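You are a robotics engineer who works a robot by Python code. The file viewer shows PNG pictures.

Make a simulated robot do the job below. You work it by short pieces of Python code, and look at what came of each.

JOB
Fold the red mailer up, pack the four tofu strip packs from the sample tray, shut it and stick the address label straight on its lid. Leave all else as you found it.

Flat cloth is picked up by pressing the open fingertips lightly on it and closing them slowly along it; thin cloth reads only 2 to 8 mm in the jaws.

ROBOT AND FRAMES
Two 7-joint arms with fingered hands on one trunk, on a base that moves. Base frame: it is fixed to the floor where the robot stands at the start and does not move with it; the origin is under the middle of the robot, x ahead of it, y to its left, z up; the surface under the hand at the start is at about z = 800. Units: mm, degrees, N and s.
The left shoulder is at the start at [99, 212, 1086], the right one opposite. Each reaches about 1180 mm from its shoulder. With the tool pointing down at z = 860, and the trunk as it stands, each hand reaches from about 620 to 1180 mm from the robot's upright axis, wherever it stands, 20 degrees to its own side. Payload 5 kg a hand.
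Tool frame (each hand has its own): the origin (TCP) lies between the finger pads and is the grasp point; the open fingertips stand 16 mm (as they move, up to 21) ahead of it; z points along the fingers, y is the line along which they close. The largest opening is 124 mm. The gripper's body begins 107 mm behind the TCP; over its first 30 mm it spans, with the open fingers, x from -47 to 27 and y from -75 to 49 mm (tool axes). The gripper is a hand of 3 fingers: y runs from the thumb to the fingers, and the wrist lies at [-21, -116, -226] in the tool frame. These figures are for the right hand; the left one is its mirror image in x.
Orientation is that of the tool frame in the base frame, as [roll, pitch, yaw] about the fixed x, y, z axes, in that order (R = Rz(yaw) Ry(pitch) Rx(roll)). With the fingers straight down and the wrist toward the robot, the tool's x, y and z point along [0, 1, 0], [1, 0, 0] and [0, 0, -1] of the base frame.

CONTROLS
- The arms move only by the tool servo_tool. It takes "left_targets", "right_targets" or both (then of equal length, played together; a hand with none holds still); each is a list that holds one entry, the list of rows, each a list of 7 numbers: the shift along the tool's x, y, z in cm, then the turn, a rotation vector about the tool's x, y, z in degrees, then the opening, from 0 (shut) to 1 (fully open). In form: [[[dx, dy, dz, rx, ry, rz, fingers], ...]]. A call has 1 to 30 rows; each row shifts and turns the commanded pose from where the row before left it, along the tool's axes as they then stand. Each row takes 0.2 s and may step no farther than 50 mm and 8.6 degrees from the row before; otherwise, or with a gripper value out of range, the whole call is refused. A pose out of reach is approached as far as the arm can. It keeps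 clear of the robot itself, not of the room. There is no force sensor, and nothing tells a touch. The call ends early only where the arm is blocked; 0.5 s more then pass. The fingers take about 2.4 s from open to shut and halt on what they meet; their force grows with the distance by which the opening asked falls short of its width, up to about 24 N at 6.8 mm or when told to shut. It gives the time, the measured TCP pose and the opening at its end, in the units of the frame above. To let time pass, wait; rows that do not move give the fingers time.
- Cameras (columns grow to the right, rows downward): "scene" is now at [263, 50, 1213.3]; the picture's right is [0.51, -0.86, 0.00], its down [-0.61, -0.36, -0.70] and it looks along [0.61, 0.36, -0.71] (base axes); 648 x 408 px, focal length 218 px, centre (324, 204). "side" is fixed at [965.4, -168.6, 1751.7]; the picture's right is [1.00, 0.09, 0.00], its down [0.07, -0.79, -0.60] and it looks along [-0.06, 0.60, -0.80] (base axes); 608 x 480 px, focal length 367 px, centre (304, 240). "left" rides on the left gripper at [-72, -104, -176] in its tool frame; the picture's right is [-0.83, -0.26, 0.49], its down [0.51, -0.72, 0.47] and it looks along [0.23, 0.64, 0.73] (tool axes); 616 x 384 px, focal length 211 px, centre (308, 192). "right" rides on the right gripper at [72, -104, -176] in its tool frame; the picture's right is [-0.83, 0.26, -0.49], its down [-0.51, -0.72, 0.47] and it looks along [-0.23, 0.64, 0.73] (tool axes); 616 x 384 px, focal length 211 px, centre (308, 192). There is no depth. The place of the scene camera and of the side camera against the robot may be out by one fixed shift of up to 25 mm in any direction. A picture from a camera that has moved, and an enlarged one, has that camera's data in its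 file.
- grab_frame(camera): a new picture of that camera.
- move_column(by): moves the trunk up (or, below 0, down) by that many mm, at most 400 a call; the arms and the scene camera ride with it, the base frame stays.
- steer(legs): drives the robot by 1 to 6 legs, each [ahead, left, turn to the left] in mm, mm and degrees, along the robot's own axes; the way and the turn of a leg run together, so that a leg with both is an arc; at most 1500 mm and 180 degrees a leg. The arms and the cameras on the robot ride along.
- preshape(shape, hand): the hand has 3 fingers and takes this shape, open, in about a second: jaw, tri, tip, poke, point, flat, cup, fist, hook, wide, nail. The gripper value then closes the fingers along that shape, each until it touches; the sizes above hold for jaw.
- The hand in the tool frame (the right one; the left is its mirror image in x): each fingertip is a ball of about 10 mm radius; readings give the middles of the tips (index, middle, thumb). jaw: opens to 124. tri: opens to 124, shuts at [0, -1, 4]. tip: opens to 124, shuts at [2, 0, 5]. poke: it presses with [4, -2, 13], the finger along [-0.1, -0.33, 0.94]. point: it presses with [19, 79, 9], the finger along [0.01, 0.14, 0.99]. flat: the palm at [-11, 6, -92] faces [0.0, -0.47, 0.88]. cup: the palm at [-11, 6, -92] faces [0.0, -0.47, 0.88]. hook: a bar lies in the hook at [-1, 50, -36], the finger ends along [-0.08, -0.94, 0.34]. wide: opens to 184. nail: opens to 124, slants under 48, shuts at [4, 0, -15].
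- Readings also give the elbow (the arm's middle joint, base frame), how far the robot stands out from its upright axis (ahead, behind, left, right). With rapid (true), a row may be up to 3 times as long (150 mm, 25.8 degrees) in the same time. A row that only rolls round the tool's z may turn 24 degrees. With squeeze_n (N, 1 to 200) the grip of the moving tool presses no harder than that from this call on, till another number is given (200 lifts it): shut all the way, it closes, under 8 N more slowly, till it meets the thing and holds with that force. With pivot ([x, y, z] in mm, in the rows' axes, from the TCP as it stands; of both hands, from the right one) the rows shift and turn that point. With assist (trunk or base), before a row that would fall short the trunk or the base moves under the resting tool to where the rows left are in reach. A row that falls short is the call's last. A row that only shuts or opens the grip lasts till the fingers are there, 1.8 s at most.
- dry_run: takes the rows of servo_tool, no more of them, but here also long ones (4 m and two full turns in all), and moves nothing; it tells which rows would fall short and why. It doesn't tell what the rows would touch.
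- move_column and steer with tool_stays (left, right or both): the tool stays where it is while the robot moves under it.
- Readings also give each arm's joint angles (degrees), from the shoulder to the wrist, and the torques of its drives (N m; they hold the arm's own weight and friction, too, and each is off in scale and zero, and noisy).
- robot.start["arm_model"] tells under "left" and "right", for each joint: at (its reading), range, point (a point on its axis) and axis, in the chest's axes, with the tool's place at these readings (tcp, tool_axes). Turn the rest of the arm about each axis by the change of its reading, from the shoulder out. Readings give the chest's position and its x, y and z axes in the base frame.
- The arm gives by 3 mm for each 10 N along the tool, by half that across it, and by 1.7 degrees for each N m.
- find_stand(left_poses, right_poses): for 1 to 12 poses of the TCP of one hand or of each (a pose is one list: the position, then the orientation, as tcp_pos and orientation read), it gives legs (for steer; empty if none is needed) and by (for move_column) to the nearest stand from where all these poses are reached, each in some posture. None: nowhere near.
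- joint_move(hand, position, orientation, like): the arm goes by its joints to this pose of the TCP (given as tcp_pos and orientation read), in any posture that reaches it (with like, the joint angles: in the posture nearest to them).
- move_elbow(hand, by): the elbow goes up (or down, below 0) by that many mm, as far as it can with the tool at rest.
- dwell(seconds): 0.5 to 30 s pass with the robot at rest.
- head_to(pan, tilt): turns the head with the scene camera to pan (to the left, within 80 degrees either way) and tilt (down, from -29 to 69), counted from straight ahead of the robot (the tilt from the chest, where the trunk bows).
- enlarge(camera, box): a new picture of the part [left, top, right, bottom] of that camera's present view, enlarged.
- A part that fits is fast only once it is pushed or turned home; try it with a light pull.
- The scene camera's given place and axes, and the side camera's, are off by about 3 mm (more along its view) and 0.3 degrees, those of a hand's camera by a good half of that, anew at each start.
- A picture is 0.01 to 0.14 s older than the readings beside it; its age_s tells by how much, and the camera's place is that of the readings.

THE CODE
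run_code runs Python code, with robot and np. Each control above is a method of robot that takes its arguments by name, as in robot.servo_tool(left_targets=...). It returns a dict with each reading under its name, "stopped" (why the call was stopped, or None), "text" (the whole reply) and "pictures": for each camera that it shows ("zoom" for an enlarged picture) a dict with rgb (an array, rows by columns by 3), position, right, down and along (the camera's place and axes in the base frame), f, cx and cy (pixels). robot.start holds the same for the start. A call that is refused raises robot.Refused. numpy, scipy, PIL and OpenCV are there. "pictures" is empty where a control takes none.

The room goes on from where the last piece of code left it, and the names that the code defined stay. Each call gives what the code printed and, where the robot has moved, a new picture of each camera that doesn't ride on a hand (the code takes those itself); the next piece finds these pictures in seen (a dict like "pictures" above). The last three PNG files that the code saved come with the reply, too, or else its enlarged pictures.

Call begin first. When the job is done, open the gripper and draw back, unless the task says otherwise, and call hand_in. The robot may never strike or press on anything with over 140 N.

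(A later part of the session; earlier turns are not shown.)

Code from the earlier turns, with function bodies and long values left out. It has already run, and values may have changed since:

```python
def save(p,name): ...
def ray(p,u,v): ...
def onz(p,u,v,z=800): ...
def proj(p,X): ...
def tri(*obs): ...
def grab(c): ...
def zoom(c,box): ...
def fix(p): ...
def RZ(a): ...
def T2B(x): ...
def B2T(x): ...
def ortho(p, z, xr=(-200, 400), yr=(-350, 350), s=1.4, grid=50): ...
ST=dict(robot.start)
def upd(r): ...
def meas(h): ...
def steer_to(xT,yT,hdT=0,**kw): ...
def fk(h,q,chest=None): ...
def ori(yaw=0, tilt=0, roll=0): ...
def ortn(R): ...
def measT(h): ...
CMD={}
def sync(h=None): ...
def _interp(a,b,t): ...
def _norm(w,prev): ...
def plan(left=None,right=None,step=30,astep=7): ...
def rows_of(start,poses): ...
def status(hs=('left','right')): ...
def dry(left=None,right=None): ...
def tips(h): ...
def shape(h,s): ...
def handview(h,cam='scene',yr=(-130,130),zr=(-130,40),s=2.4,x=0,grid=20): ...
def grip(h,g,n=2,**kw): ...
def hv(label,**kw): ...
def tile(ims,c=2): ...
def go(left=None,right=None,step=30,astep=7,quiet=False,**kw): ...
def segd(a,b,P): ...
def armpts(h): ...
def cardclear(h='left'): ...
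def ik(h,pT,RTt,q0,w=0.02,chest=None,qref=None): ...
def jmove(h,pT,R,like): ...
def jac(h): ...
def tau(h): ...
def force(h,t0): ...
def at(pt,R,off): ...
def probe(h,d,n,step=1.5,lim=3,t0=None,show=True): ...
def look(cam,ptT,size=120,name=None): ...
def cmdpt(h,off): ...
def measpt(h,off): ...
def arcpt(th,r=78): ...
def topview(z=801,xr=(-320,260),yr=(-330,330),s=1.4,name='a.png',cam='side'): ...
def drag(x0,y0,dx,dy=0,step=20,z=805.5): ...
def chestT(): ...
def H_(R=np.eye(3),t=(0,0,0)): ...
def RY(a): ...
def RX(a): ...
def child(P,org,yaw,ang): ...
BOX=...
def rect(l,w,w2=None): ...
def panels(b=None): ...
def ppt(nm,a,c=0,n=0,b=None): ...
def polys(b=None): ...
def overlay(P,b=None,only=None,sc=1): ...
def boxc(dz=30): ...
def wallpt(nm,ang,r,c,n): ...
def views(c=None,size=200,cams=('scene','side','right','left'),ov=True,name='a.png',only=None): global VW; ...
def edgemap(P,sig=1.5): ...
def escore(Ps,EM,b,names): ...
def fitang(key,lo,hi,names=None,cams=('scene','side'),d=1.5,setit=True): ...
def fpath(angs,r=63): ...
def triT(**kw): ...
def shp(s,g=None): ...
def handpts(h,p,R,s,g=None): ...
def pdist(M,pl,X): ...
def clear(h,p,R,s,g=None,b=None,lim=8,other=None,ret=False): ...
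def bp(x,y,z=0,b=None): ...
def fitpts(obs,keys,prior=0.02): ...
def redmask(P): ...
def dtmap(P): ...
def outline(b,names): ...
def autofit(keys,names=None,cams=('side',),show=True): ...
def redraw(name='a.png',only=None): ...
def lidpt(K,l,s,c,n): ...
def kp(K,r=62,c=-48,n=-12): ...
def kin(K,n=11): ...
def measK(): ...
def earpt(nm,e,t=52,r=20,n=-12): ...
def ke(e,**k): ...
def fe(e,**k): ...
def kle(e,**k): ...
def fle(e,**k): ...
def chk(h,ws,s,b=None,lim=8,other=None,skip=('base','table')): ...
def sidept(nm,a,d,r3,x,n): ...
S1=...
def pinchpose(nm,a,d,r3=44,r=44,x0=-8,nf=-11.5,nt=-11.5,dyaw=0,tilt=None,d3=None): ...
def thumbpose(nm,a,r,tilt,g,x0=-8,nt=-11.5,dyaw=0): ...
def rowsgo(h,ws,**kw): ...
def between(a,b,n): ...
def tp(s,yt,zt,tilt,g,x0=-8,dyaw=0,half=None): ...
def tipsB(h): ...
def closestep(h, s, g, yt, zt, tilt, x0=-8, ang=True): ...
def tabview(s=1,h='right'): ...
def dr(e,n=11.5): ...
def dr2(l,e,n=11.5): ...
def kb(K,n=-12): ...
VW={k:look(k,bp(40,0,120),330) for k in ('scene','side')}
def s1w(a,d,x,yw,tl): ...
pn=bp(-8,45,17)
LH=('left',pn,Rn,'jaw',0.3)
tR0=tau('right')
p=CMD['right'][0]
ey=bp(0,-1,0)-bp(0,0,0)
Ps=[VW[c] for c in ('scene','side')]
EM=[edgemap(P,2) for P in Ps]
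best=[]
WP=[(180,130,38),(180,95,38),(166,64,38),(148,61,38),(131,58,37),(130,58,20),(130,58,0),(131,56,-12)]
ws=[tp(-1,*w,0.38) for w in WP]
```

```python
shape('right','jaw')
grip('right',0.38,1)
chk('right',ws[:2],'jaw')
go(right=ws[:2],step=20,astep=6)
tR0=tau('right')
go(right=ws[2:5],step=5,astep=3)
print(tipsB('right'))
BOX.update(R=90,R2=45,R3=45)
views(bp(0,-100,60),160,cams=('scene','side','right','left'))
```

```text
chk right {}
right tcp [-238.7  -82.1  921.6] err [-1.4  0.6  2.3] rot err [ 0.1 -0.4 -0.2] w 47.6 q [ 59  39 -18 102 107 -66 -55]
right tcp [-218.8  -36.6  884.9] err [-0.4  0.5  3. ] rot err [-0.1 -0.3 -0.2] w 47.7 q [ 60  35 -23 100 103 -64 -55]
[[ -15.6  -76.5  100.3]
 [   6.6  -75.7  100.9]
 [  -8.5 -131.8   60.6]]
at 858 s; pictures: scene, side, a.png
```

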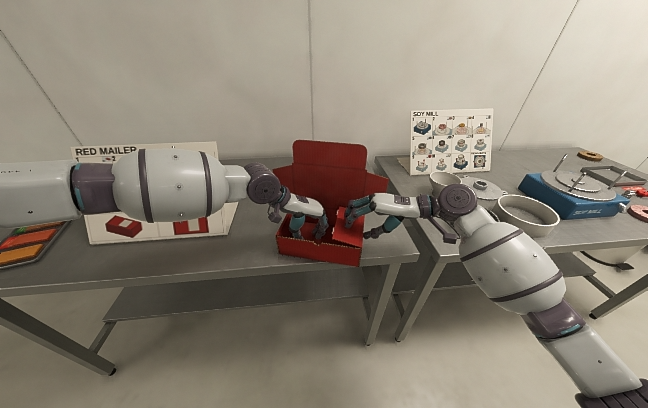

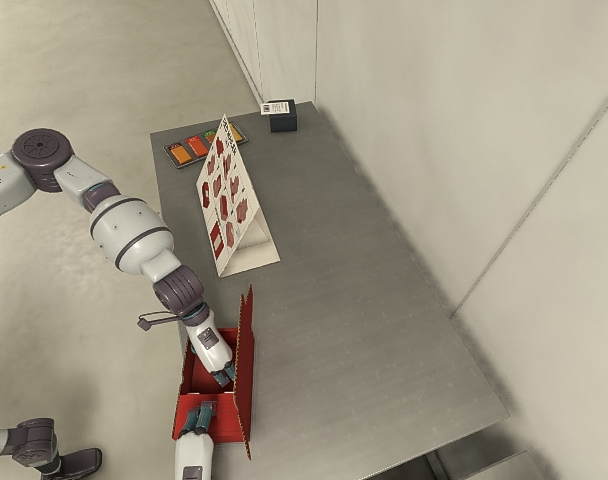

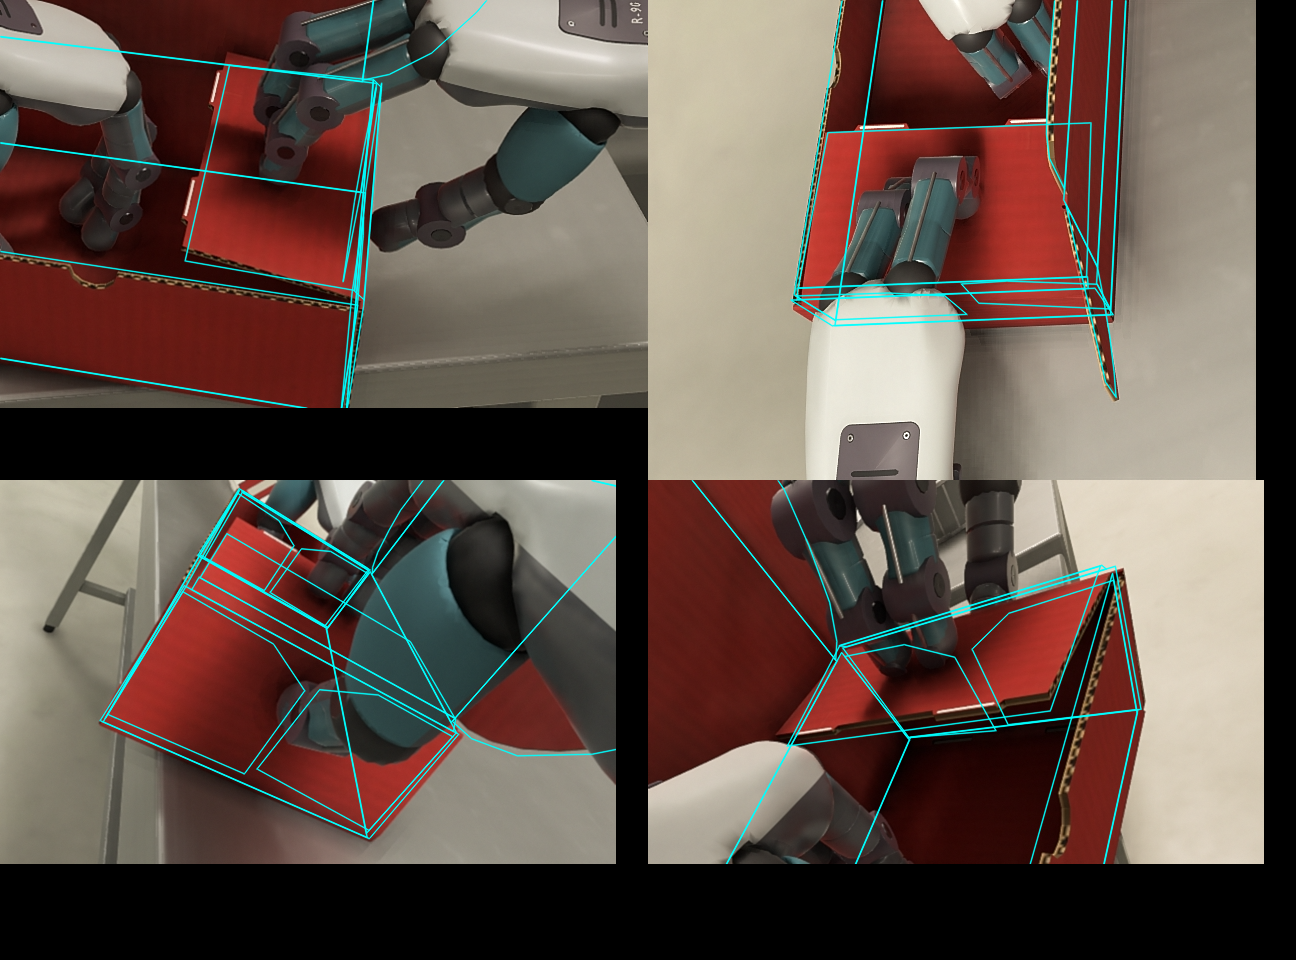

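```python
for w in ws[5:]:
    go(right=[w],step=5,astep=3,quiet=True);print(tipsB('right').ravel(),force('right',tR0),measT('right')[0]-CMD['right'][0])
BOX.update(R=90,R2=66,R3=66)
views(bp(0,-90,50),160,cams=('scene','side','right','left'))
```

```text
[ -16.3  -67.1   82.     5.8  -66.6   81.5   -8.8 -130.6   59.3] [ 4.4  3.9 -1.4] [-1.4  0.1  2.3]
[ -14.5  -63.8   58.2    8.3  -64.    57.4   -7.2 -131.4   58.6] [ 5.9  3.6 -0.6] [ 0.1 -0.9  1.5]
[ -15.6  -66.    45.1    7.2  -66.4   44.3   -8.5 -132.1   58.8] [7.1 2.3 2.1] [-0.9 -0.   3.9]
at 863 s; pictures: scene, side, a.png
```

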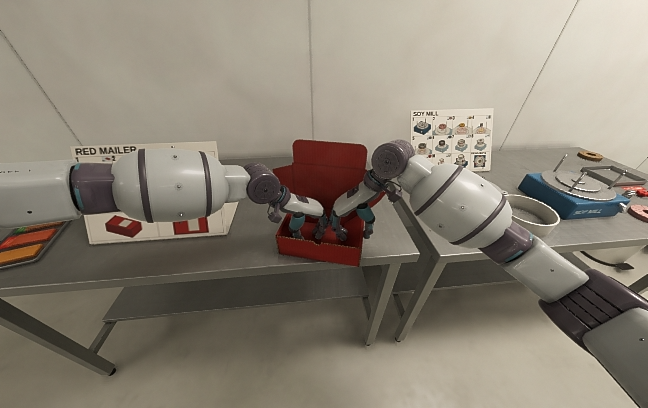

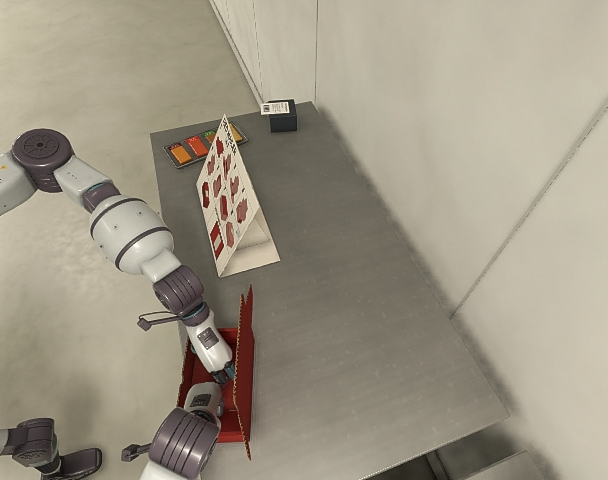

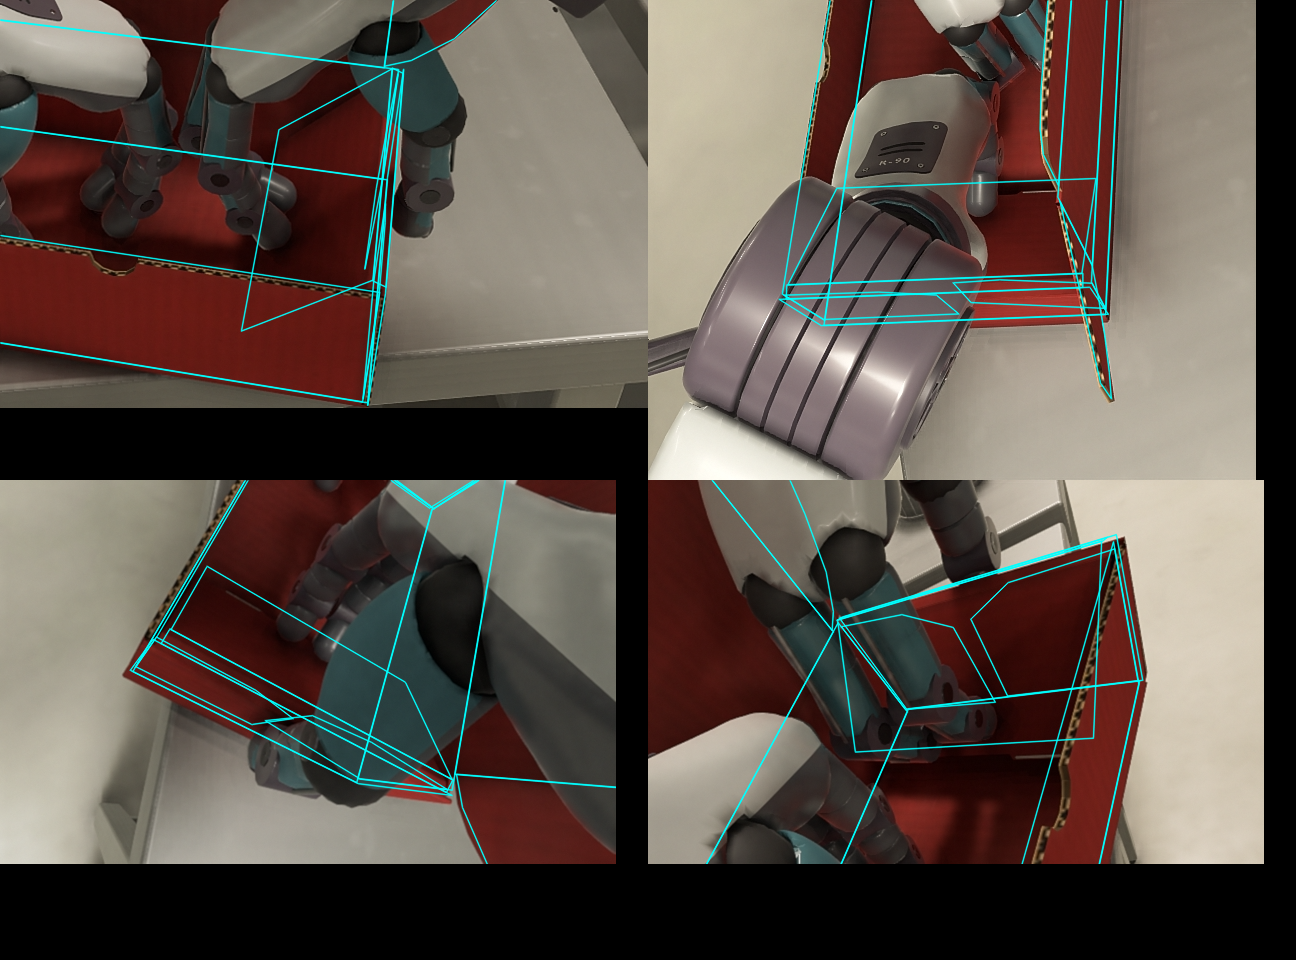

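```python
for g,zt,tl in [(0.32,50,-12),(0.26,45,-12),(0.20,41,-11),(0.14,38,-9),(0.08,37,-6)]:
    closestep('right',-1,g,131.5,zt,tl);print('   F',force('right',tR0))
tabview(-1,'left')
```

```text
0.32 w 40.1 tool y [ 28.8  29.6 -30.2] box y,z [ -75.2   40.7  -74.7   39.3 -132.8   53.6] err [1.5 0.7 3.3]
   F [5.  1.8 2.7]
0.26 w 32.1 tool y [ 21.9  24.2 -24.4] box y,z [ -85.8   38.1  -84.    36.  -131.    48.2] err [-0.4 -2.5  3.3]
   F [ 8.9  7.3 -0.1]
0.2 w 25.0 tool y [ 21.1  21.8 -20.2] box y,z [ -89.9   37.1  -89.2   37.6 -130.2   46.4] err [-0.3  2.1  5.5]
   F [ 4.6  1.3 -2.3]
0.14 w 23.4 tool y [ 18.7  20.2 -19.1] box y,z [ -94.3   37.9  -92.9   38.3 -131.5   45.5] err [ 0.2 -0.2  6.8]
   F [ 6.4  3.1 -6.1]
0.08 w 24.1 tool y [ 18.7  19.8 -17.7] box y,z [ -95.1   37.8  -93.9   39.3 -131.2   42.9] err [-0.2  0.4  5.7]
   F [ 6.2  1.9 -4.7]
at 871 s; pictures: scene, side, a.png
```

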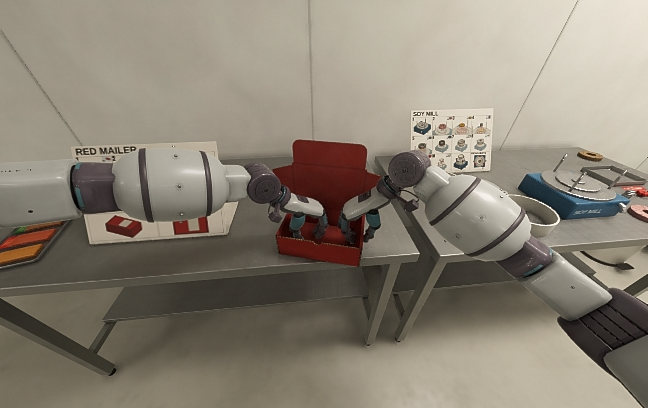

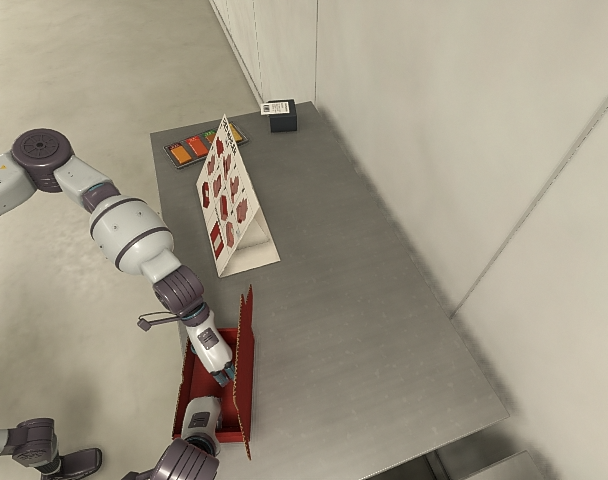

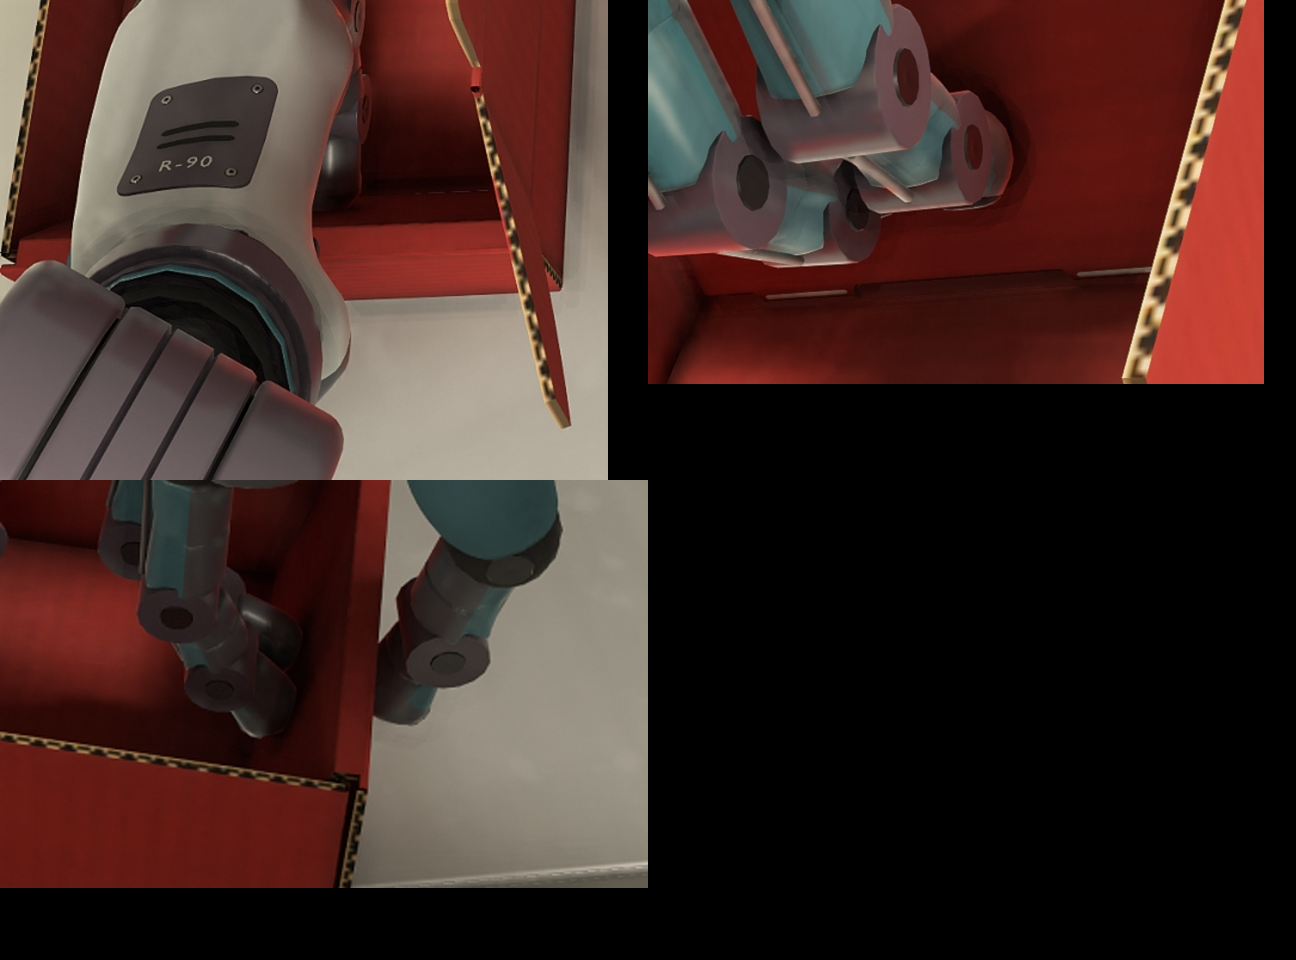

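```python
go(right=[(None,None,0.0),(None,)],quiet=True)
for i in range(7):
    T=tipsB('right');d=np.linalg.norm((T[0]+T[1])[1:]/2-T[2][1:])
    print(i,'d',round(d,1),T[:,1:].ravel(),force('right',tR0),measT('right')[0]-CMD['right'][0])
    if d<27: break
    go(right=[(CMD['right'][0]+[0,0,2.5],),(None,)],quiet=True)
tabview(-1,'left')
```

```text
0 d 36.4 [ -95.5   38.2  -94.9   39.1 -131.4   42.8] [ 6.5  2.4 -4.7] [-0.3  0.2  5.6]
1 d 35.1 [ -98.    38.3  -96.7   39.9 -132.2   43.4] [ 5.3  3.1 -1.6] [-1.  -0.4  3.7]
2 d 30.6 [-101.    38.8  -99.7   39.2 -130.7   43.1] [7.9 5.9 2. ] [-1.2 -1.4  0.6]
3 d 27.4 [-103.2   38.9 -101.8   39.7 -129.6   43.7] [7.5 6.  4.9] [-1.3 -1.8 -1.4]
4 d 25.5 [-106.3   40.6 -105.2   42.4 -131.    44.9] [7.9 7.4 9.4] [-1.8 -3.1 -2.7]
at 875 s; pictures: scene, side, a.png
```

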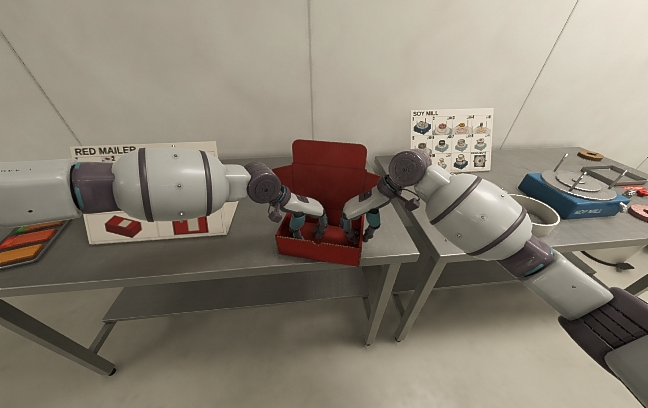

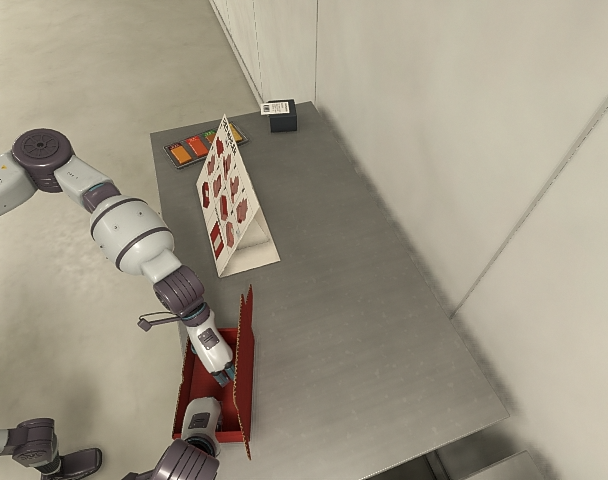

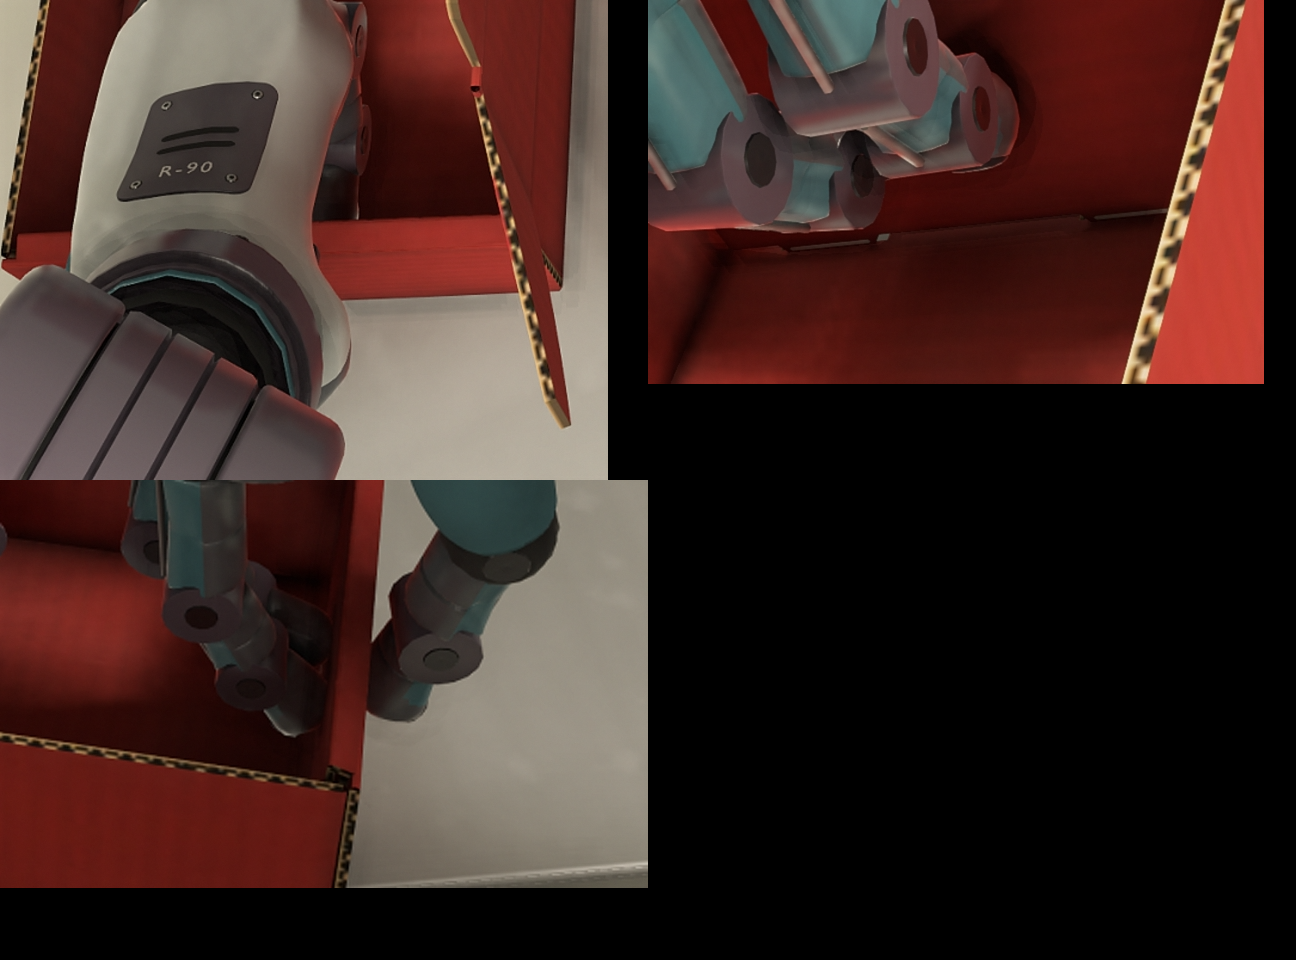

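```python
for i in range(6):
    go(right=[(CMD['right'][0]-[0,0,3],)],quiet=True)
    T=tipsB('right');d=np.linalg.norm((T[0]+T[1])[1:]/2-T[2][1:])
    print(i,'d',round(d,1),T[:,1:].ravel(),force('right',tR0),measT('right')[0]-CMD['right'][0])
go(right=[(CMD['right'][0]+[0,0,8],)],step=3,quiet=True)
go(right=[(None,None,0.15),(None,)],quiet=True)
go(right=[(None,None,0.3),(None,)],quiet=True)
go(right=[(CMD['right'][0]+[0,0,75],)],step=10)
tabview(-1,'left')
```

```text
0 d 24.7 [-106.3   41.2 -105.7   41.7 -130.4   45.3] [7.5 6.7 4.3] [-1.9 -3.6  0.3]
1 d 24.6 [-106.1   41.1 -105.6   41.4 -130.1   45.2] [ 9.   8.1 -2.7] [-1.5 -3.5  3.2]
2 d 27.3 [-106.    40.7 -105.5   41.  -132.8   44.1] [ 8.7  8.6 -7.5] [-1.4 -3.4  5.8]
3 d 23.4 [-107.6   40.7 -106.8   41.9 -130.5   43.5] [  7.5   9.8 -12.6] [-2.8 -2.5  9.1]
4 d 23.8 [-107.8   39.5 -106.3   38.9 -130.6   42.3] [  9.1   8.1 -17.8] [-1.8 -3.1 10.9]
5 d 23.8 [-106.1   40.3 -104.7   39.8 -129.    43. ] [  9.6   9.6 -22.9] [-1.4 -1.4 14.7]
right tcp [-222.3  -44.9  917.6] err [-0.9 -0.5  3.5] rot err [ 0.1 -0.2 -0.3] w 37.8 q [ 85  35 -44 102  79 -89 -26]
at 884 s; pictures: scene, side, a.png
```

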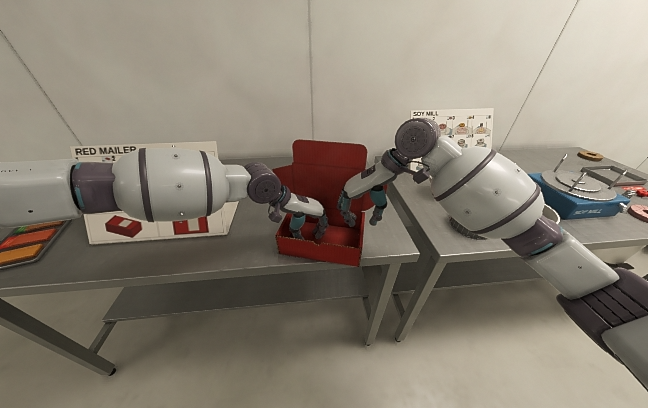

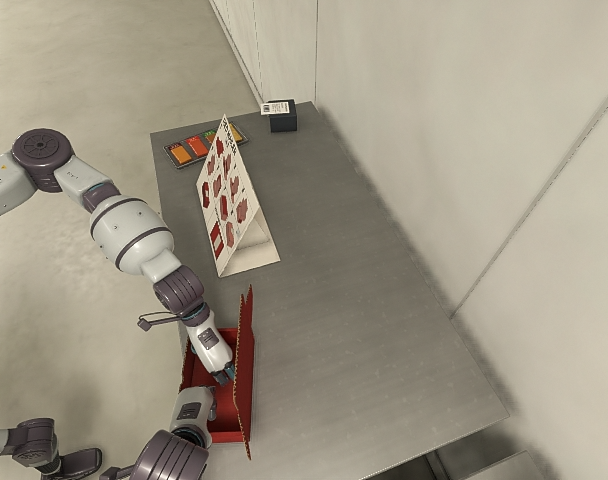

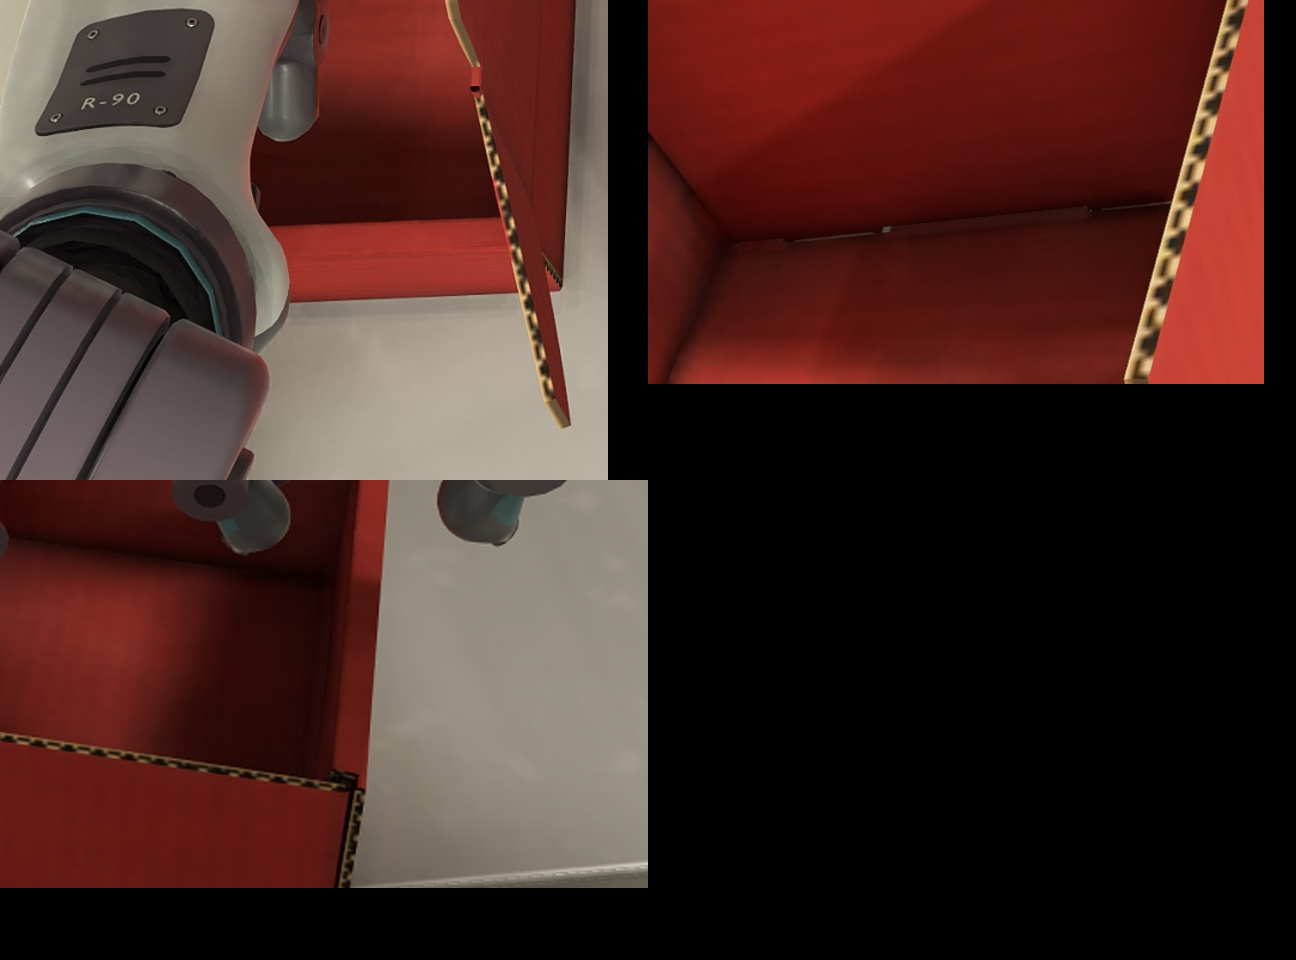

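```python
BOX.update(R=90,R2=90,R3=90,KR=90)
go(left=[(pn+[0,0,5],)],step=6)
go(left=[(pn+[-5,0,130],)],step=15)
go(left=[(pn+[-90,80,190],)],step=25)
views(bp(0,0,80),260,ov=False)
autofit(['x','y','yaw','F','K','lid'],['F','K','lid','tuck','R','L','DR','DL'],('scene','side'))
save(tile([overlay(VW[k]) for k in VW]),'a.png')
print(panels()['DR'][1], panels()['tuck'][1], panels()['lid'][1])
```

```text
left tcp [-160.3  102.5  824.8] err [-0.  -0.1  1.8] rot err [ 0.  -0.1  0.2] w 37.6 q [ 120   44 -106  101   89  -37   -5]
left tcp [-165.4  102.7  947.2] err [-0.1  0.1 -0.8] rot err [-0.1 -0.1  0.2] w 38.6 q [ 128   45 -102  104   96  -46   -4]
left tcp [-251.3  181.8 1007.4] err [-1.  -0.8 -0.6] rot err [-0.1 -0.3 -0. ] w 38.8 q [133  59 -98 120  97 -52  -1]
{'x': -172.1, 'y': 57.2, 'yaw': -22.5, 'F': 90.7, 'K': 88.1, 'lid': -0.2} inliers 0.47
[(0, 1), (14, 4), (35, 17), (55, 42), (69, 67), (69, 117), (0, 141)] [(0, -105), (53, -105), (67, -99), (73, -85), (73, 85), (67, 99), (53, 105), (0, 105)] [(0, -109.5), (149, -109.5), (149, 109.5), (0, 109.5)]
at 889 s; pictures: scene, side, a.png
```

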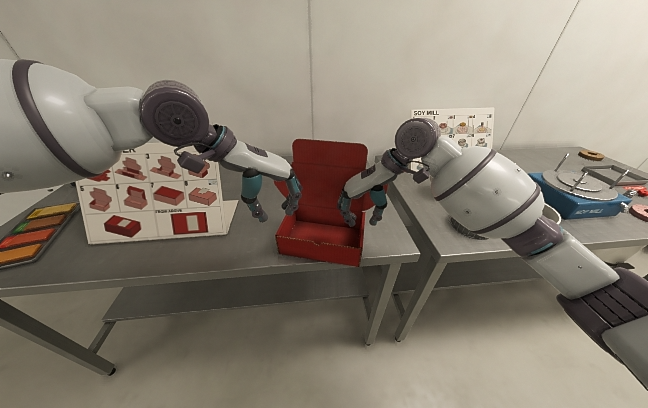

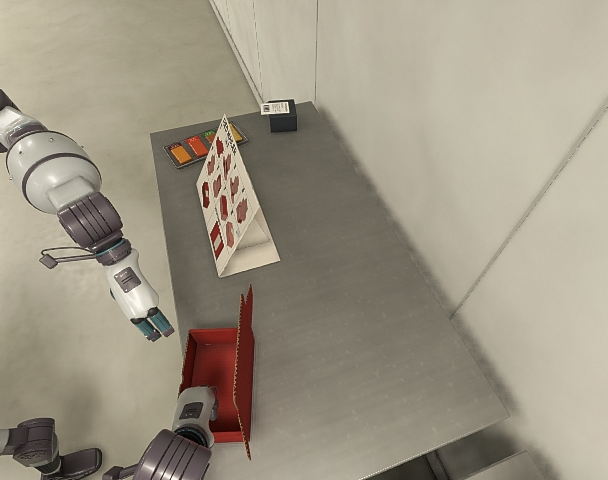

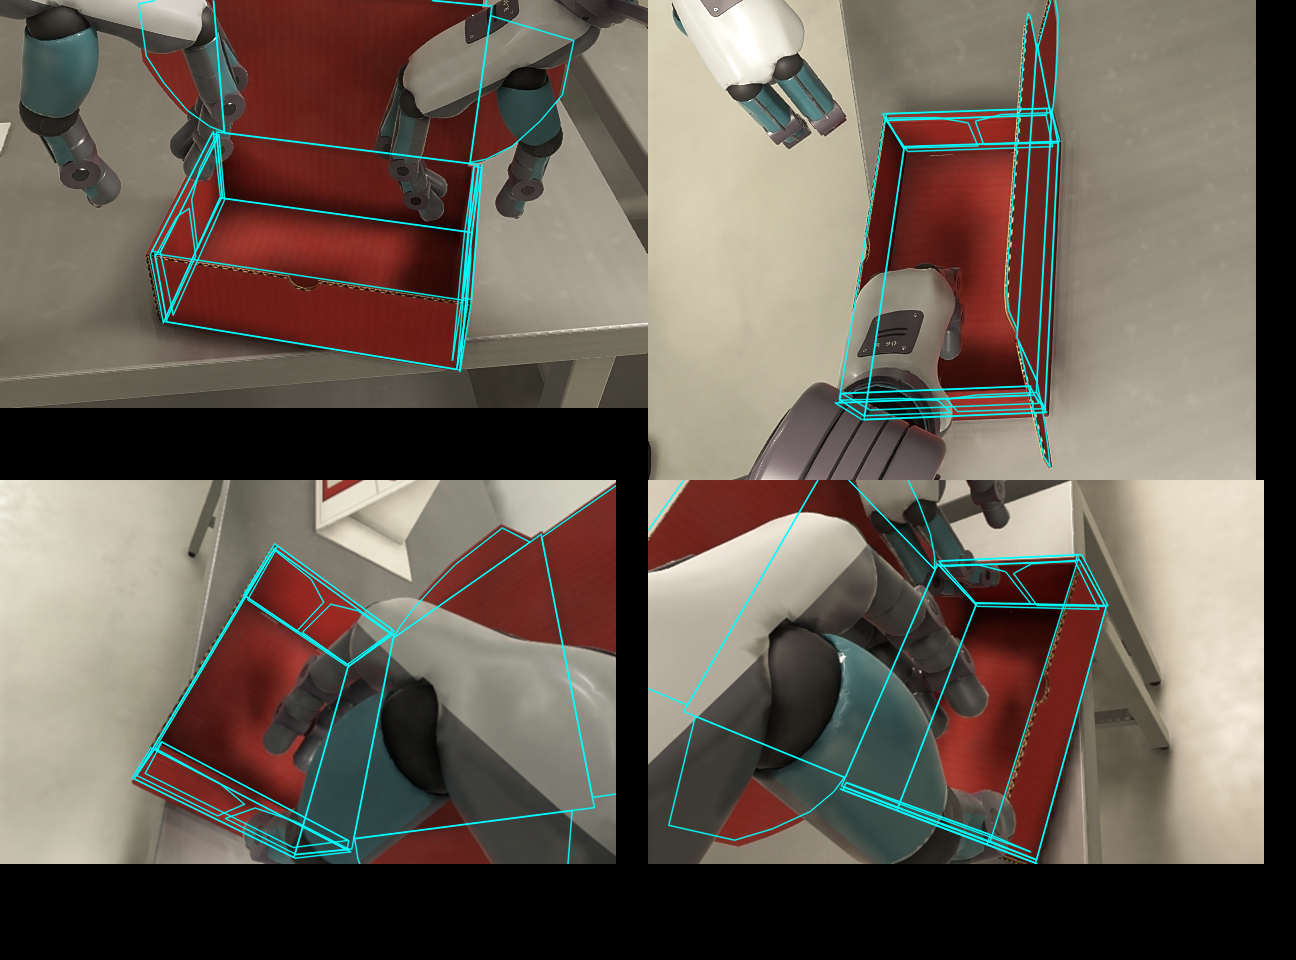

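```python
Rg=ori(BOX['yaw']+90,0);pg=bp(-8,-117,52)
go(right=[(pg+[0,0,55],Rg,0.3)],step=10)
go(right=[(pg,Rg,0.3)],step=10)
go(right=[(None,None,0.0),(None,),(None,)],squeeze_n=20)
print(tipsB('right'))
b0=dict(BOX);tgt=dict(x=-115,y=45,yaw=-4)
ws=[]
for f in np.linspace(0,1,6)[1:]:
    b={**b0,**{k:b0[k]+f*(tgt[k]-b0[k]) for k in tgt}}
    ws.append((bp(-8,-117,52,b),ori(b['yaw']+90,0)))
go(right=ws,step=6,astep=2)
go(right=[(None,None,0.3),(None,)],squeeze_n=200)
go(right=[(CMD['right'][0]+[0,0,60],),(CMD['right'][0]+[-90,-70,130],)],step=20)
BOX.update(tgt)
views(bp(0,0,80),260,ov=False)
autofit(['x','y','yaw'],['F','K','lid','tuck','R','L','DR','DL'],('scene','side'))
save(tile([overlay(VW[k]) for k in VW]),'a.png')
```

```text
right tcp [-225.1  -47.7  910.5] err [-0.8  0.1  2.5] rot err [-0.1 -0.1 -0.1] w 37.8 q [ 81  37 -41 104  81 -84 -29]
right tcp [-225.7  -47.8  855.6] err [-1.5 -0.   2.6] rot err [ 0.  -0.  -0.1] w 37.8 q [ 77  37 -42 102  79 -81 -32]
right tcp [-225.8  -47.9  855.6] err [-1.5 -0.1  2.6] rot err [ 0.  -0.  -0.1] w 4.8 q [ 77  37 -42 102  79 -81 -32]
[[ -18.5 -107.6   49.6]
 [   6.8 -106.6   50.5]
 [ -10.  -130.6   51.7]]
right tcp [-133.1  -71.2  855.2] err [-1.9 -0.   2.2] rot err [ 0.4  0.1 -0.3] w 4.3 q [ 87  28 -44  77  87 -90 -60]
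right tcp [-132.4  -72.2  855.3] err [-1.2 -1.   2.3] rot err [ 0.3  0.1 -0.1] w 36.2 q [ 88  28 -44  77  87 -90 -60]
right tcp [-222.2 -140.8  983.8] err [-1.   0.3  0.8] rot err [ 0.3 -0.  -0.1] w 36.2 q [ 89  39 -37  92  96 -99 -51]
{'x': -122.8, 'y': 46.9, 'yaw': -2.2} inliers 0.44
at 903 s; pictures: scene, side, a.png
```

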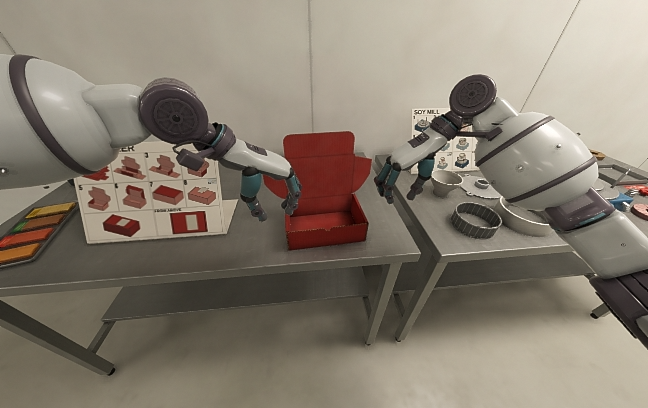

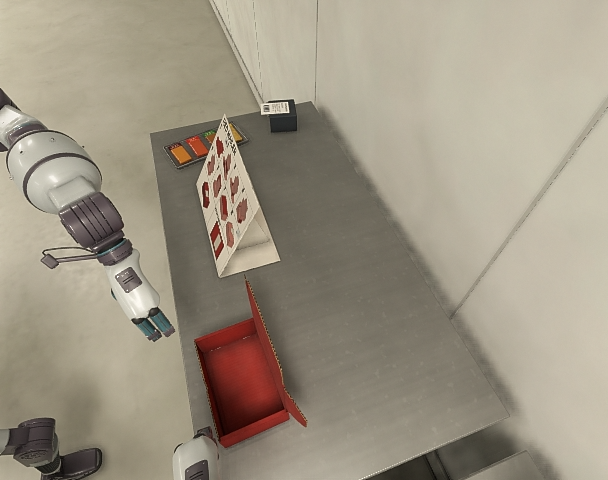

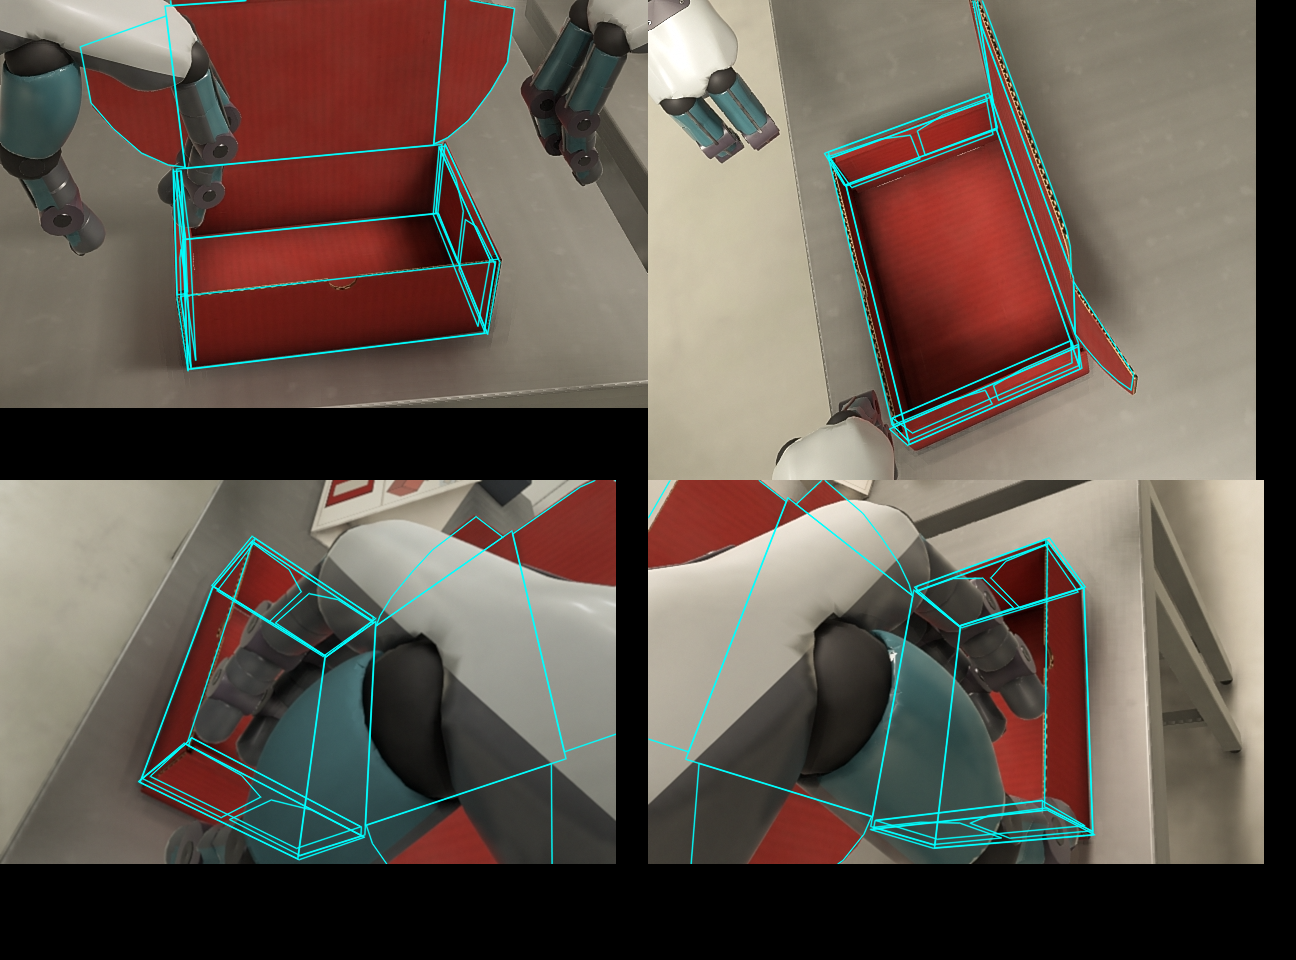

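```python
print({k:v for k,v in ST.items() if k not in('pictures','text','arm_model')})
r=robot.enlarge(camera='scene',box=[70,150,245,250])
save(r['pictures']['zoom']['rgb'],'a.png')
```

```text
{'stopped': None, 'clock': 903.1, 'left_tcp_pos': [604.8, 157.4, 1007.3], 'left_orientation': [-180.0, 0.0, 47.3], 'left_gripper_width': 38.8, 'left_shape': 'jaw', 'left_fingertips': [[-7.4, 28.3, 4.9], [15.0, 28.5, 4.6], [0.0, -30.3, 2.8]], 'left_joint angles': [135.0, 58.8, -99.9, 120.0, 97.9, -51.1, -1.2], 'left_joint torques': [30.2, -4.2, 18.62, -2.23, -0.02, 0.87, 0.09], 'left_elbow': [182.9, 517.6, 1242.0], 'right_tcp_pos': [789.6, -109.6, 983.8], 'right_orientation': [179.7, 0.0, -154.3], 'right_gripper_width': 36.2, 'right_shape': 'jaw', 'right_fingertips': [[8.9, 29.3, 4.5], [-14.7, 28.4, 5.5], [0.7, -29.2, 3.9]], 'right_joint angles': [89.3, 39.2, -36.9, 92.5, 96.5, -98.7, -51.1], 'right_joint torques': [41.73, 6.84, 12.42, 5.3, 0.58, 0.35, -0.3], 'right_elbow': [600.0, -500.6, 1005.9], 'trunk travel left (down, up)': [-377.0, 187.0], 'robot x, y, heading': [39.6, -168.5, 18.7], 'stands out': [822.0, 278.0, 685.0, 594.0], 'chest position': [99.0, -143.8, 1191.8], 'chest axes': [[0.8107, 0.2738, -0.5175], [-0.3201, 0.9474, -0.0002], [0.4902, 0.1657, 0.8557]], 'head pan, tilt': [-0.1, 37.9], 'stopped in leg 1': "the robot was blocked (the scanner: something stands in the base's way); the commanded pose is now the measured one", "right joints allow a turn about the tool's z of": [210.0, -120.0], "left joints allow a turn about the tool's z of": [180.0, -160.0], 'left hand out of reach, approached as far as the arm can': 'row 1'}
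at 903 s; pictures: a.png
```

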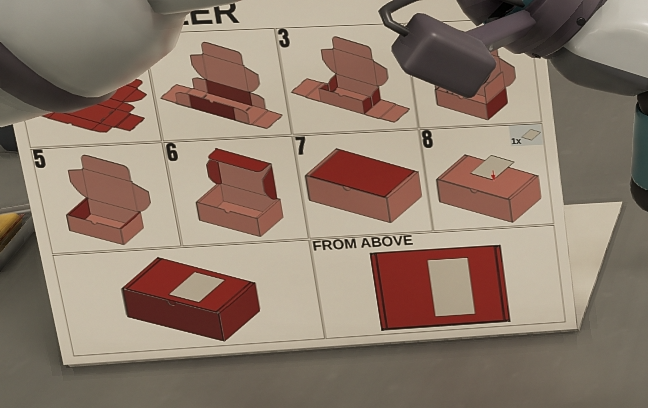

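```python
wl=[(np.array([-270,330,1030.]),ori(-15),0.6)]
wr=[(np.array([-270,-110,1030.]),ori(15),0.6)]
dry(left=wl,right=wr)
go(left=wl,right=wr,step=30,astep=7)
print(armpts('left')[3],armpts('right')[3])
r=upd(robot.steer(legs=[[0,0,11]]));sync()
x,y,hd=ST['robot x, y, heading'];print(B2T([x,y,0]),hd-29.8)
steer_to(-880,760,0);sync();status()
cardclear('left');cardclear('right')
```

```text
every row is in reach
left fingertips at the last pose, as now bent (base frame): [[543.0, 274.0, 1026.0], [538.0, 296.0, 1027.0], [485.0, 267.0, 1028.0]]
right fingertips at the last pose, as now bent (base frame): [[746.0, -80.0, 1027.0], [763.0, -97.0, 1027.0], [711.0, -128.0, 1028.0]]
left tcp [-271.1  330.2 1031.7] err [-1.1  0.2  1.7] rot err [ 0.  -0.2  0.1] w 72.1 q [139  75 -99 137  67 -73  62]
right tcp [-271.2 -110.3 1033.1] err [-1.2 -0.3  3.1] rot err [ 0.1 -0.1 -0.3] w 73.7 q [ 86  47 -37 123  62 -92  30]
[-542.2  789.8 1232. ] [-637.7 -427.9 1017.2]
[-902.5  182.2    0. ] -0.1999999999999993
stand [-882.8  762.5    0. ] -0.1999999999999993 None
left tcp [-290.3 1025.5 1031.8] err [0. 0. 0.] rot err [0. 0. 0.] w 72.1 q [139  75 -99 137  67 -73  62]
right tcp [-207.1  594.3 1031.3] err [0. 0. 0.] rot err [0. 0. 0.] w 73.7 q [ 86  47 -37 123  62 -92  30]
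card clearance: upper 815 fore 525 hand 361 cam 514 elbow [-643.3 1427.9 1231.4] wrist [-404.  1055.8 1255.1]
card clearance: upper 427 fore 347 hand 192 cam 409 elbow [-504.6  214.5 1016. ] wrist [-301.6  525.8 1257.3]
at 913 s; pictures: scene, side
```

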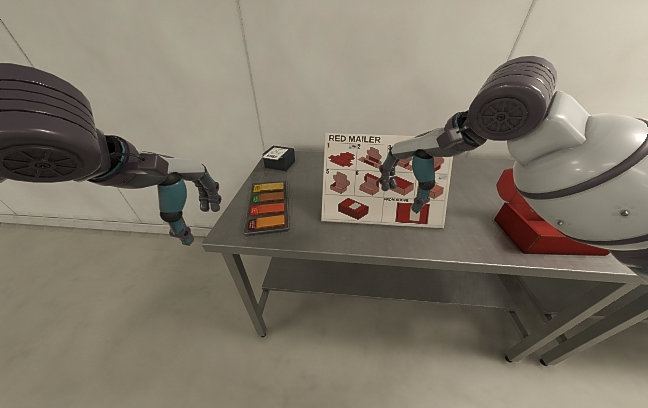

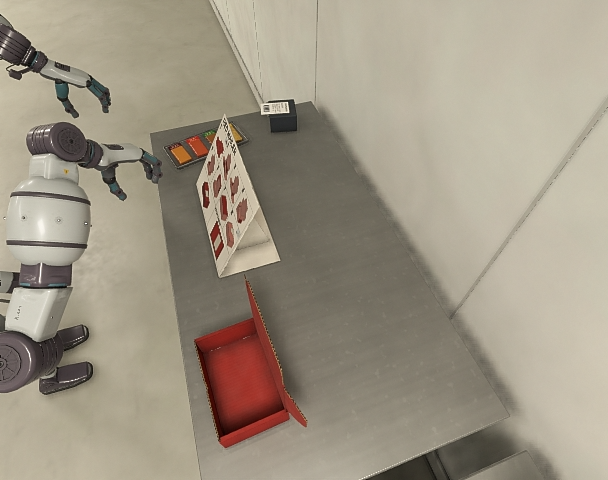

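```python
wl=[(np.array([-90,1030,960.]),ori(0,-10),1.0)]
dry(left=wl)
go(left=wl,step=30)
views(np.array([40,985,815.]),220,cams=('scene','side','left','right'),ov=False)
```

```text
every row is in reach
left fingertips at the last pose, as now bent (base frame): [[366.0, 989.0, 945.0], [353.0, 1010.0, 946.0], [281.0, 950.0, 964.0]]
left tcp [ -90.  1031.6  958.3] err [ 0.   1.6 -1.7] rot err [-0.2  0.2 -0.1] w 122.8 q [ 130   55 -102  101   74  -67   51]
at 915 s; pictures: scene, side, a.png
```

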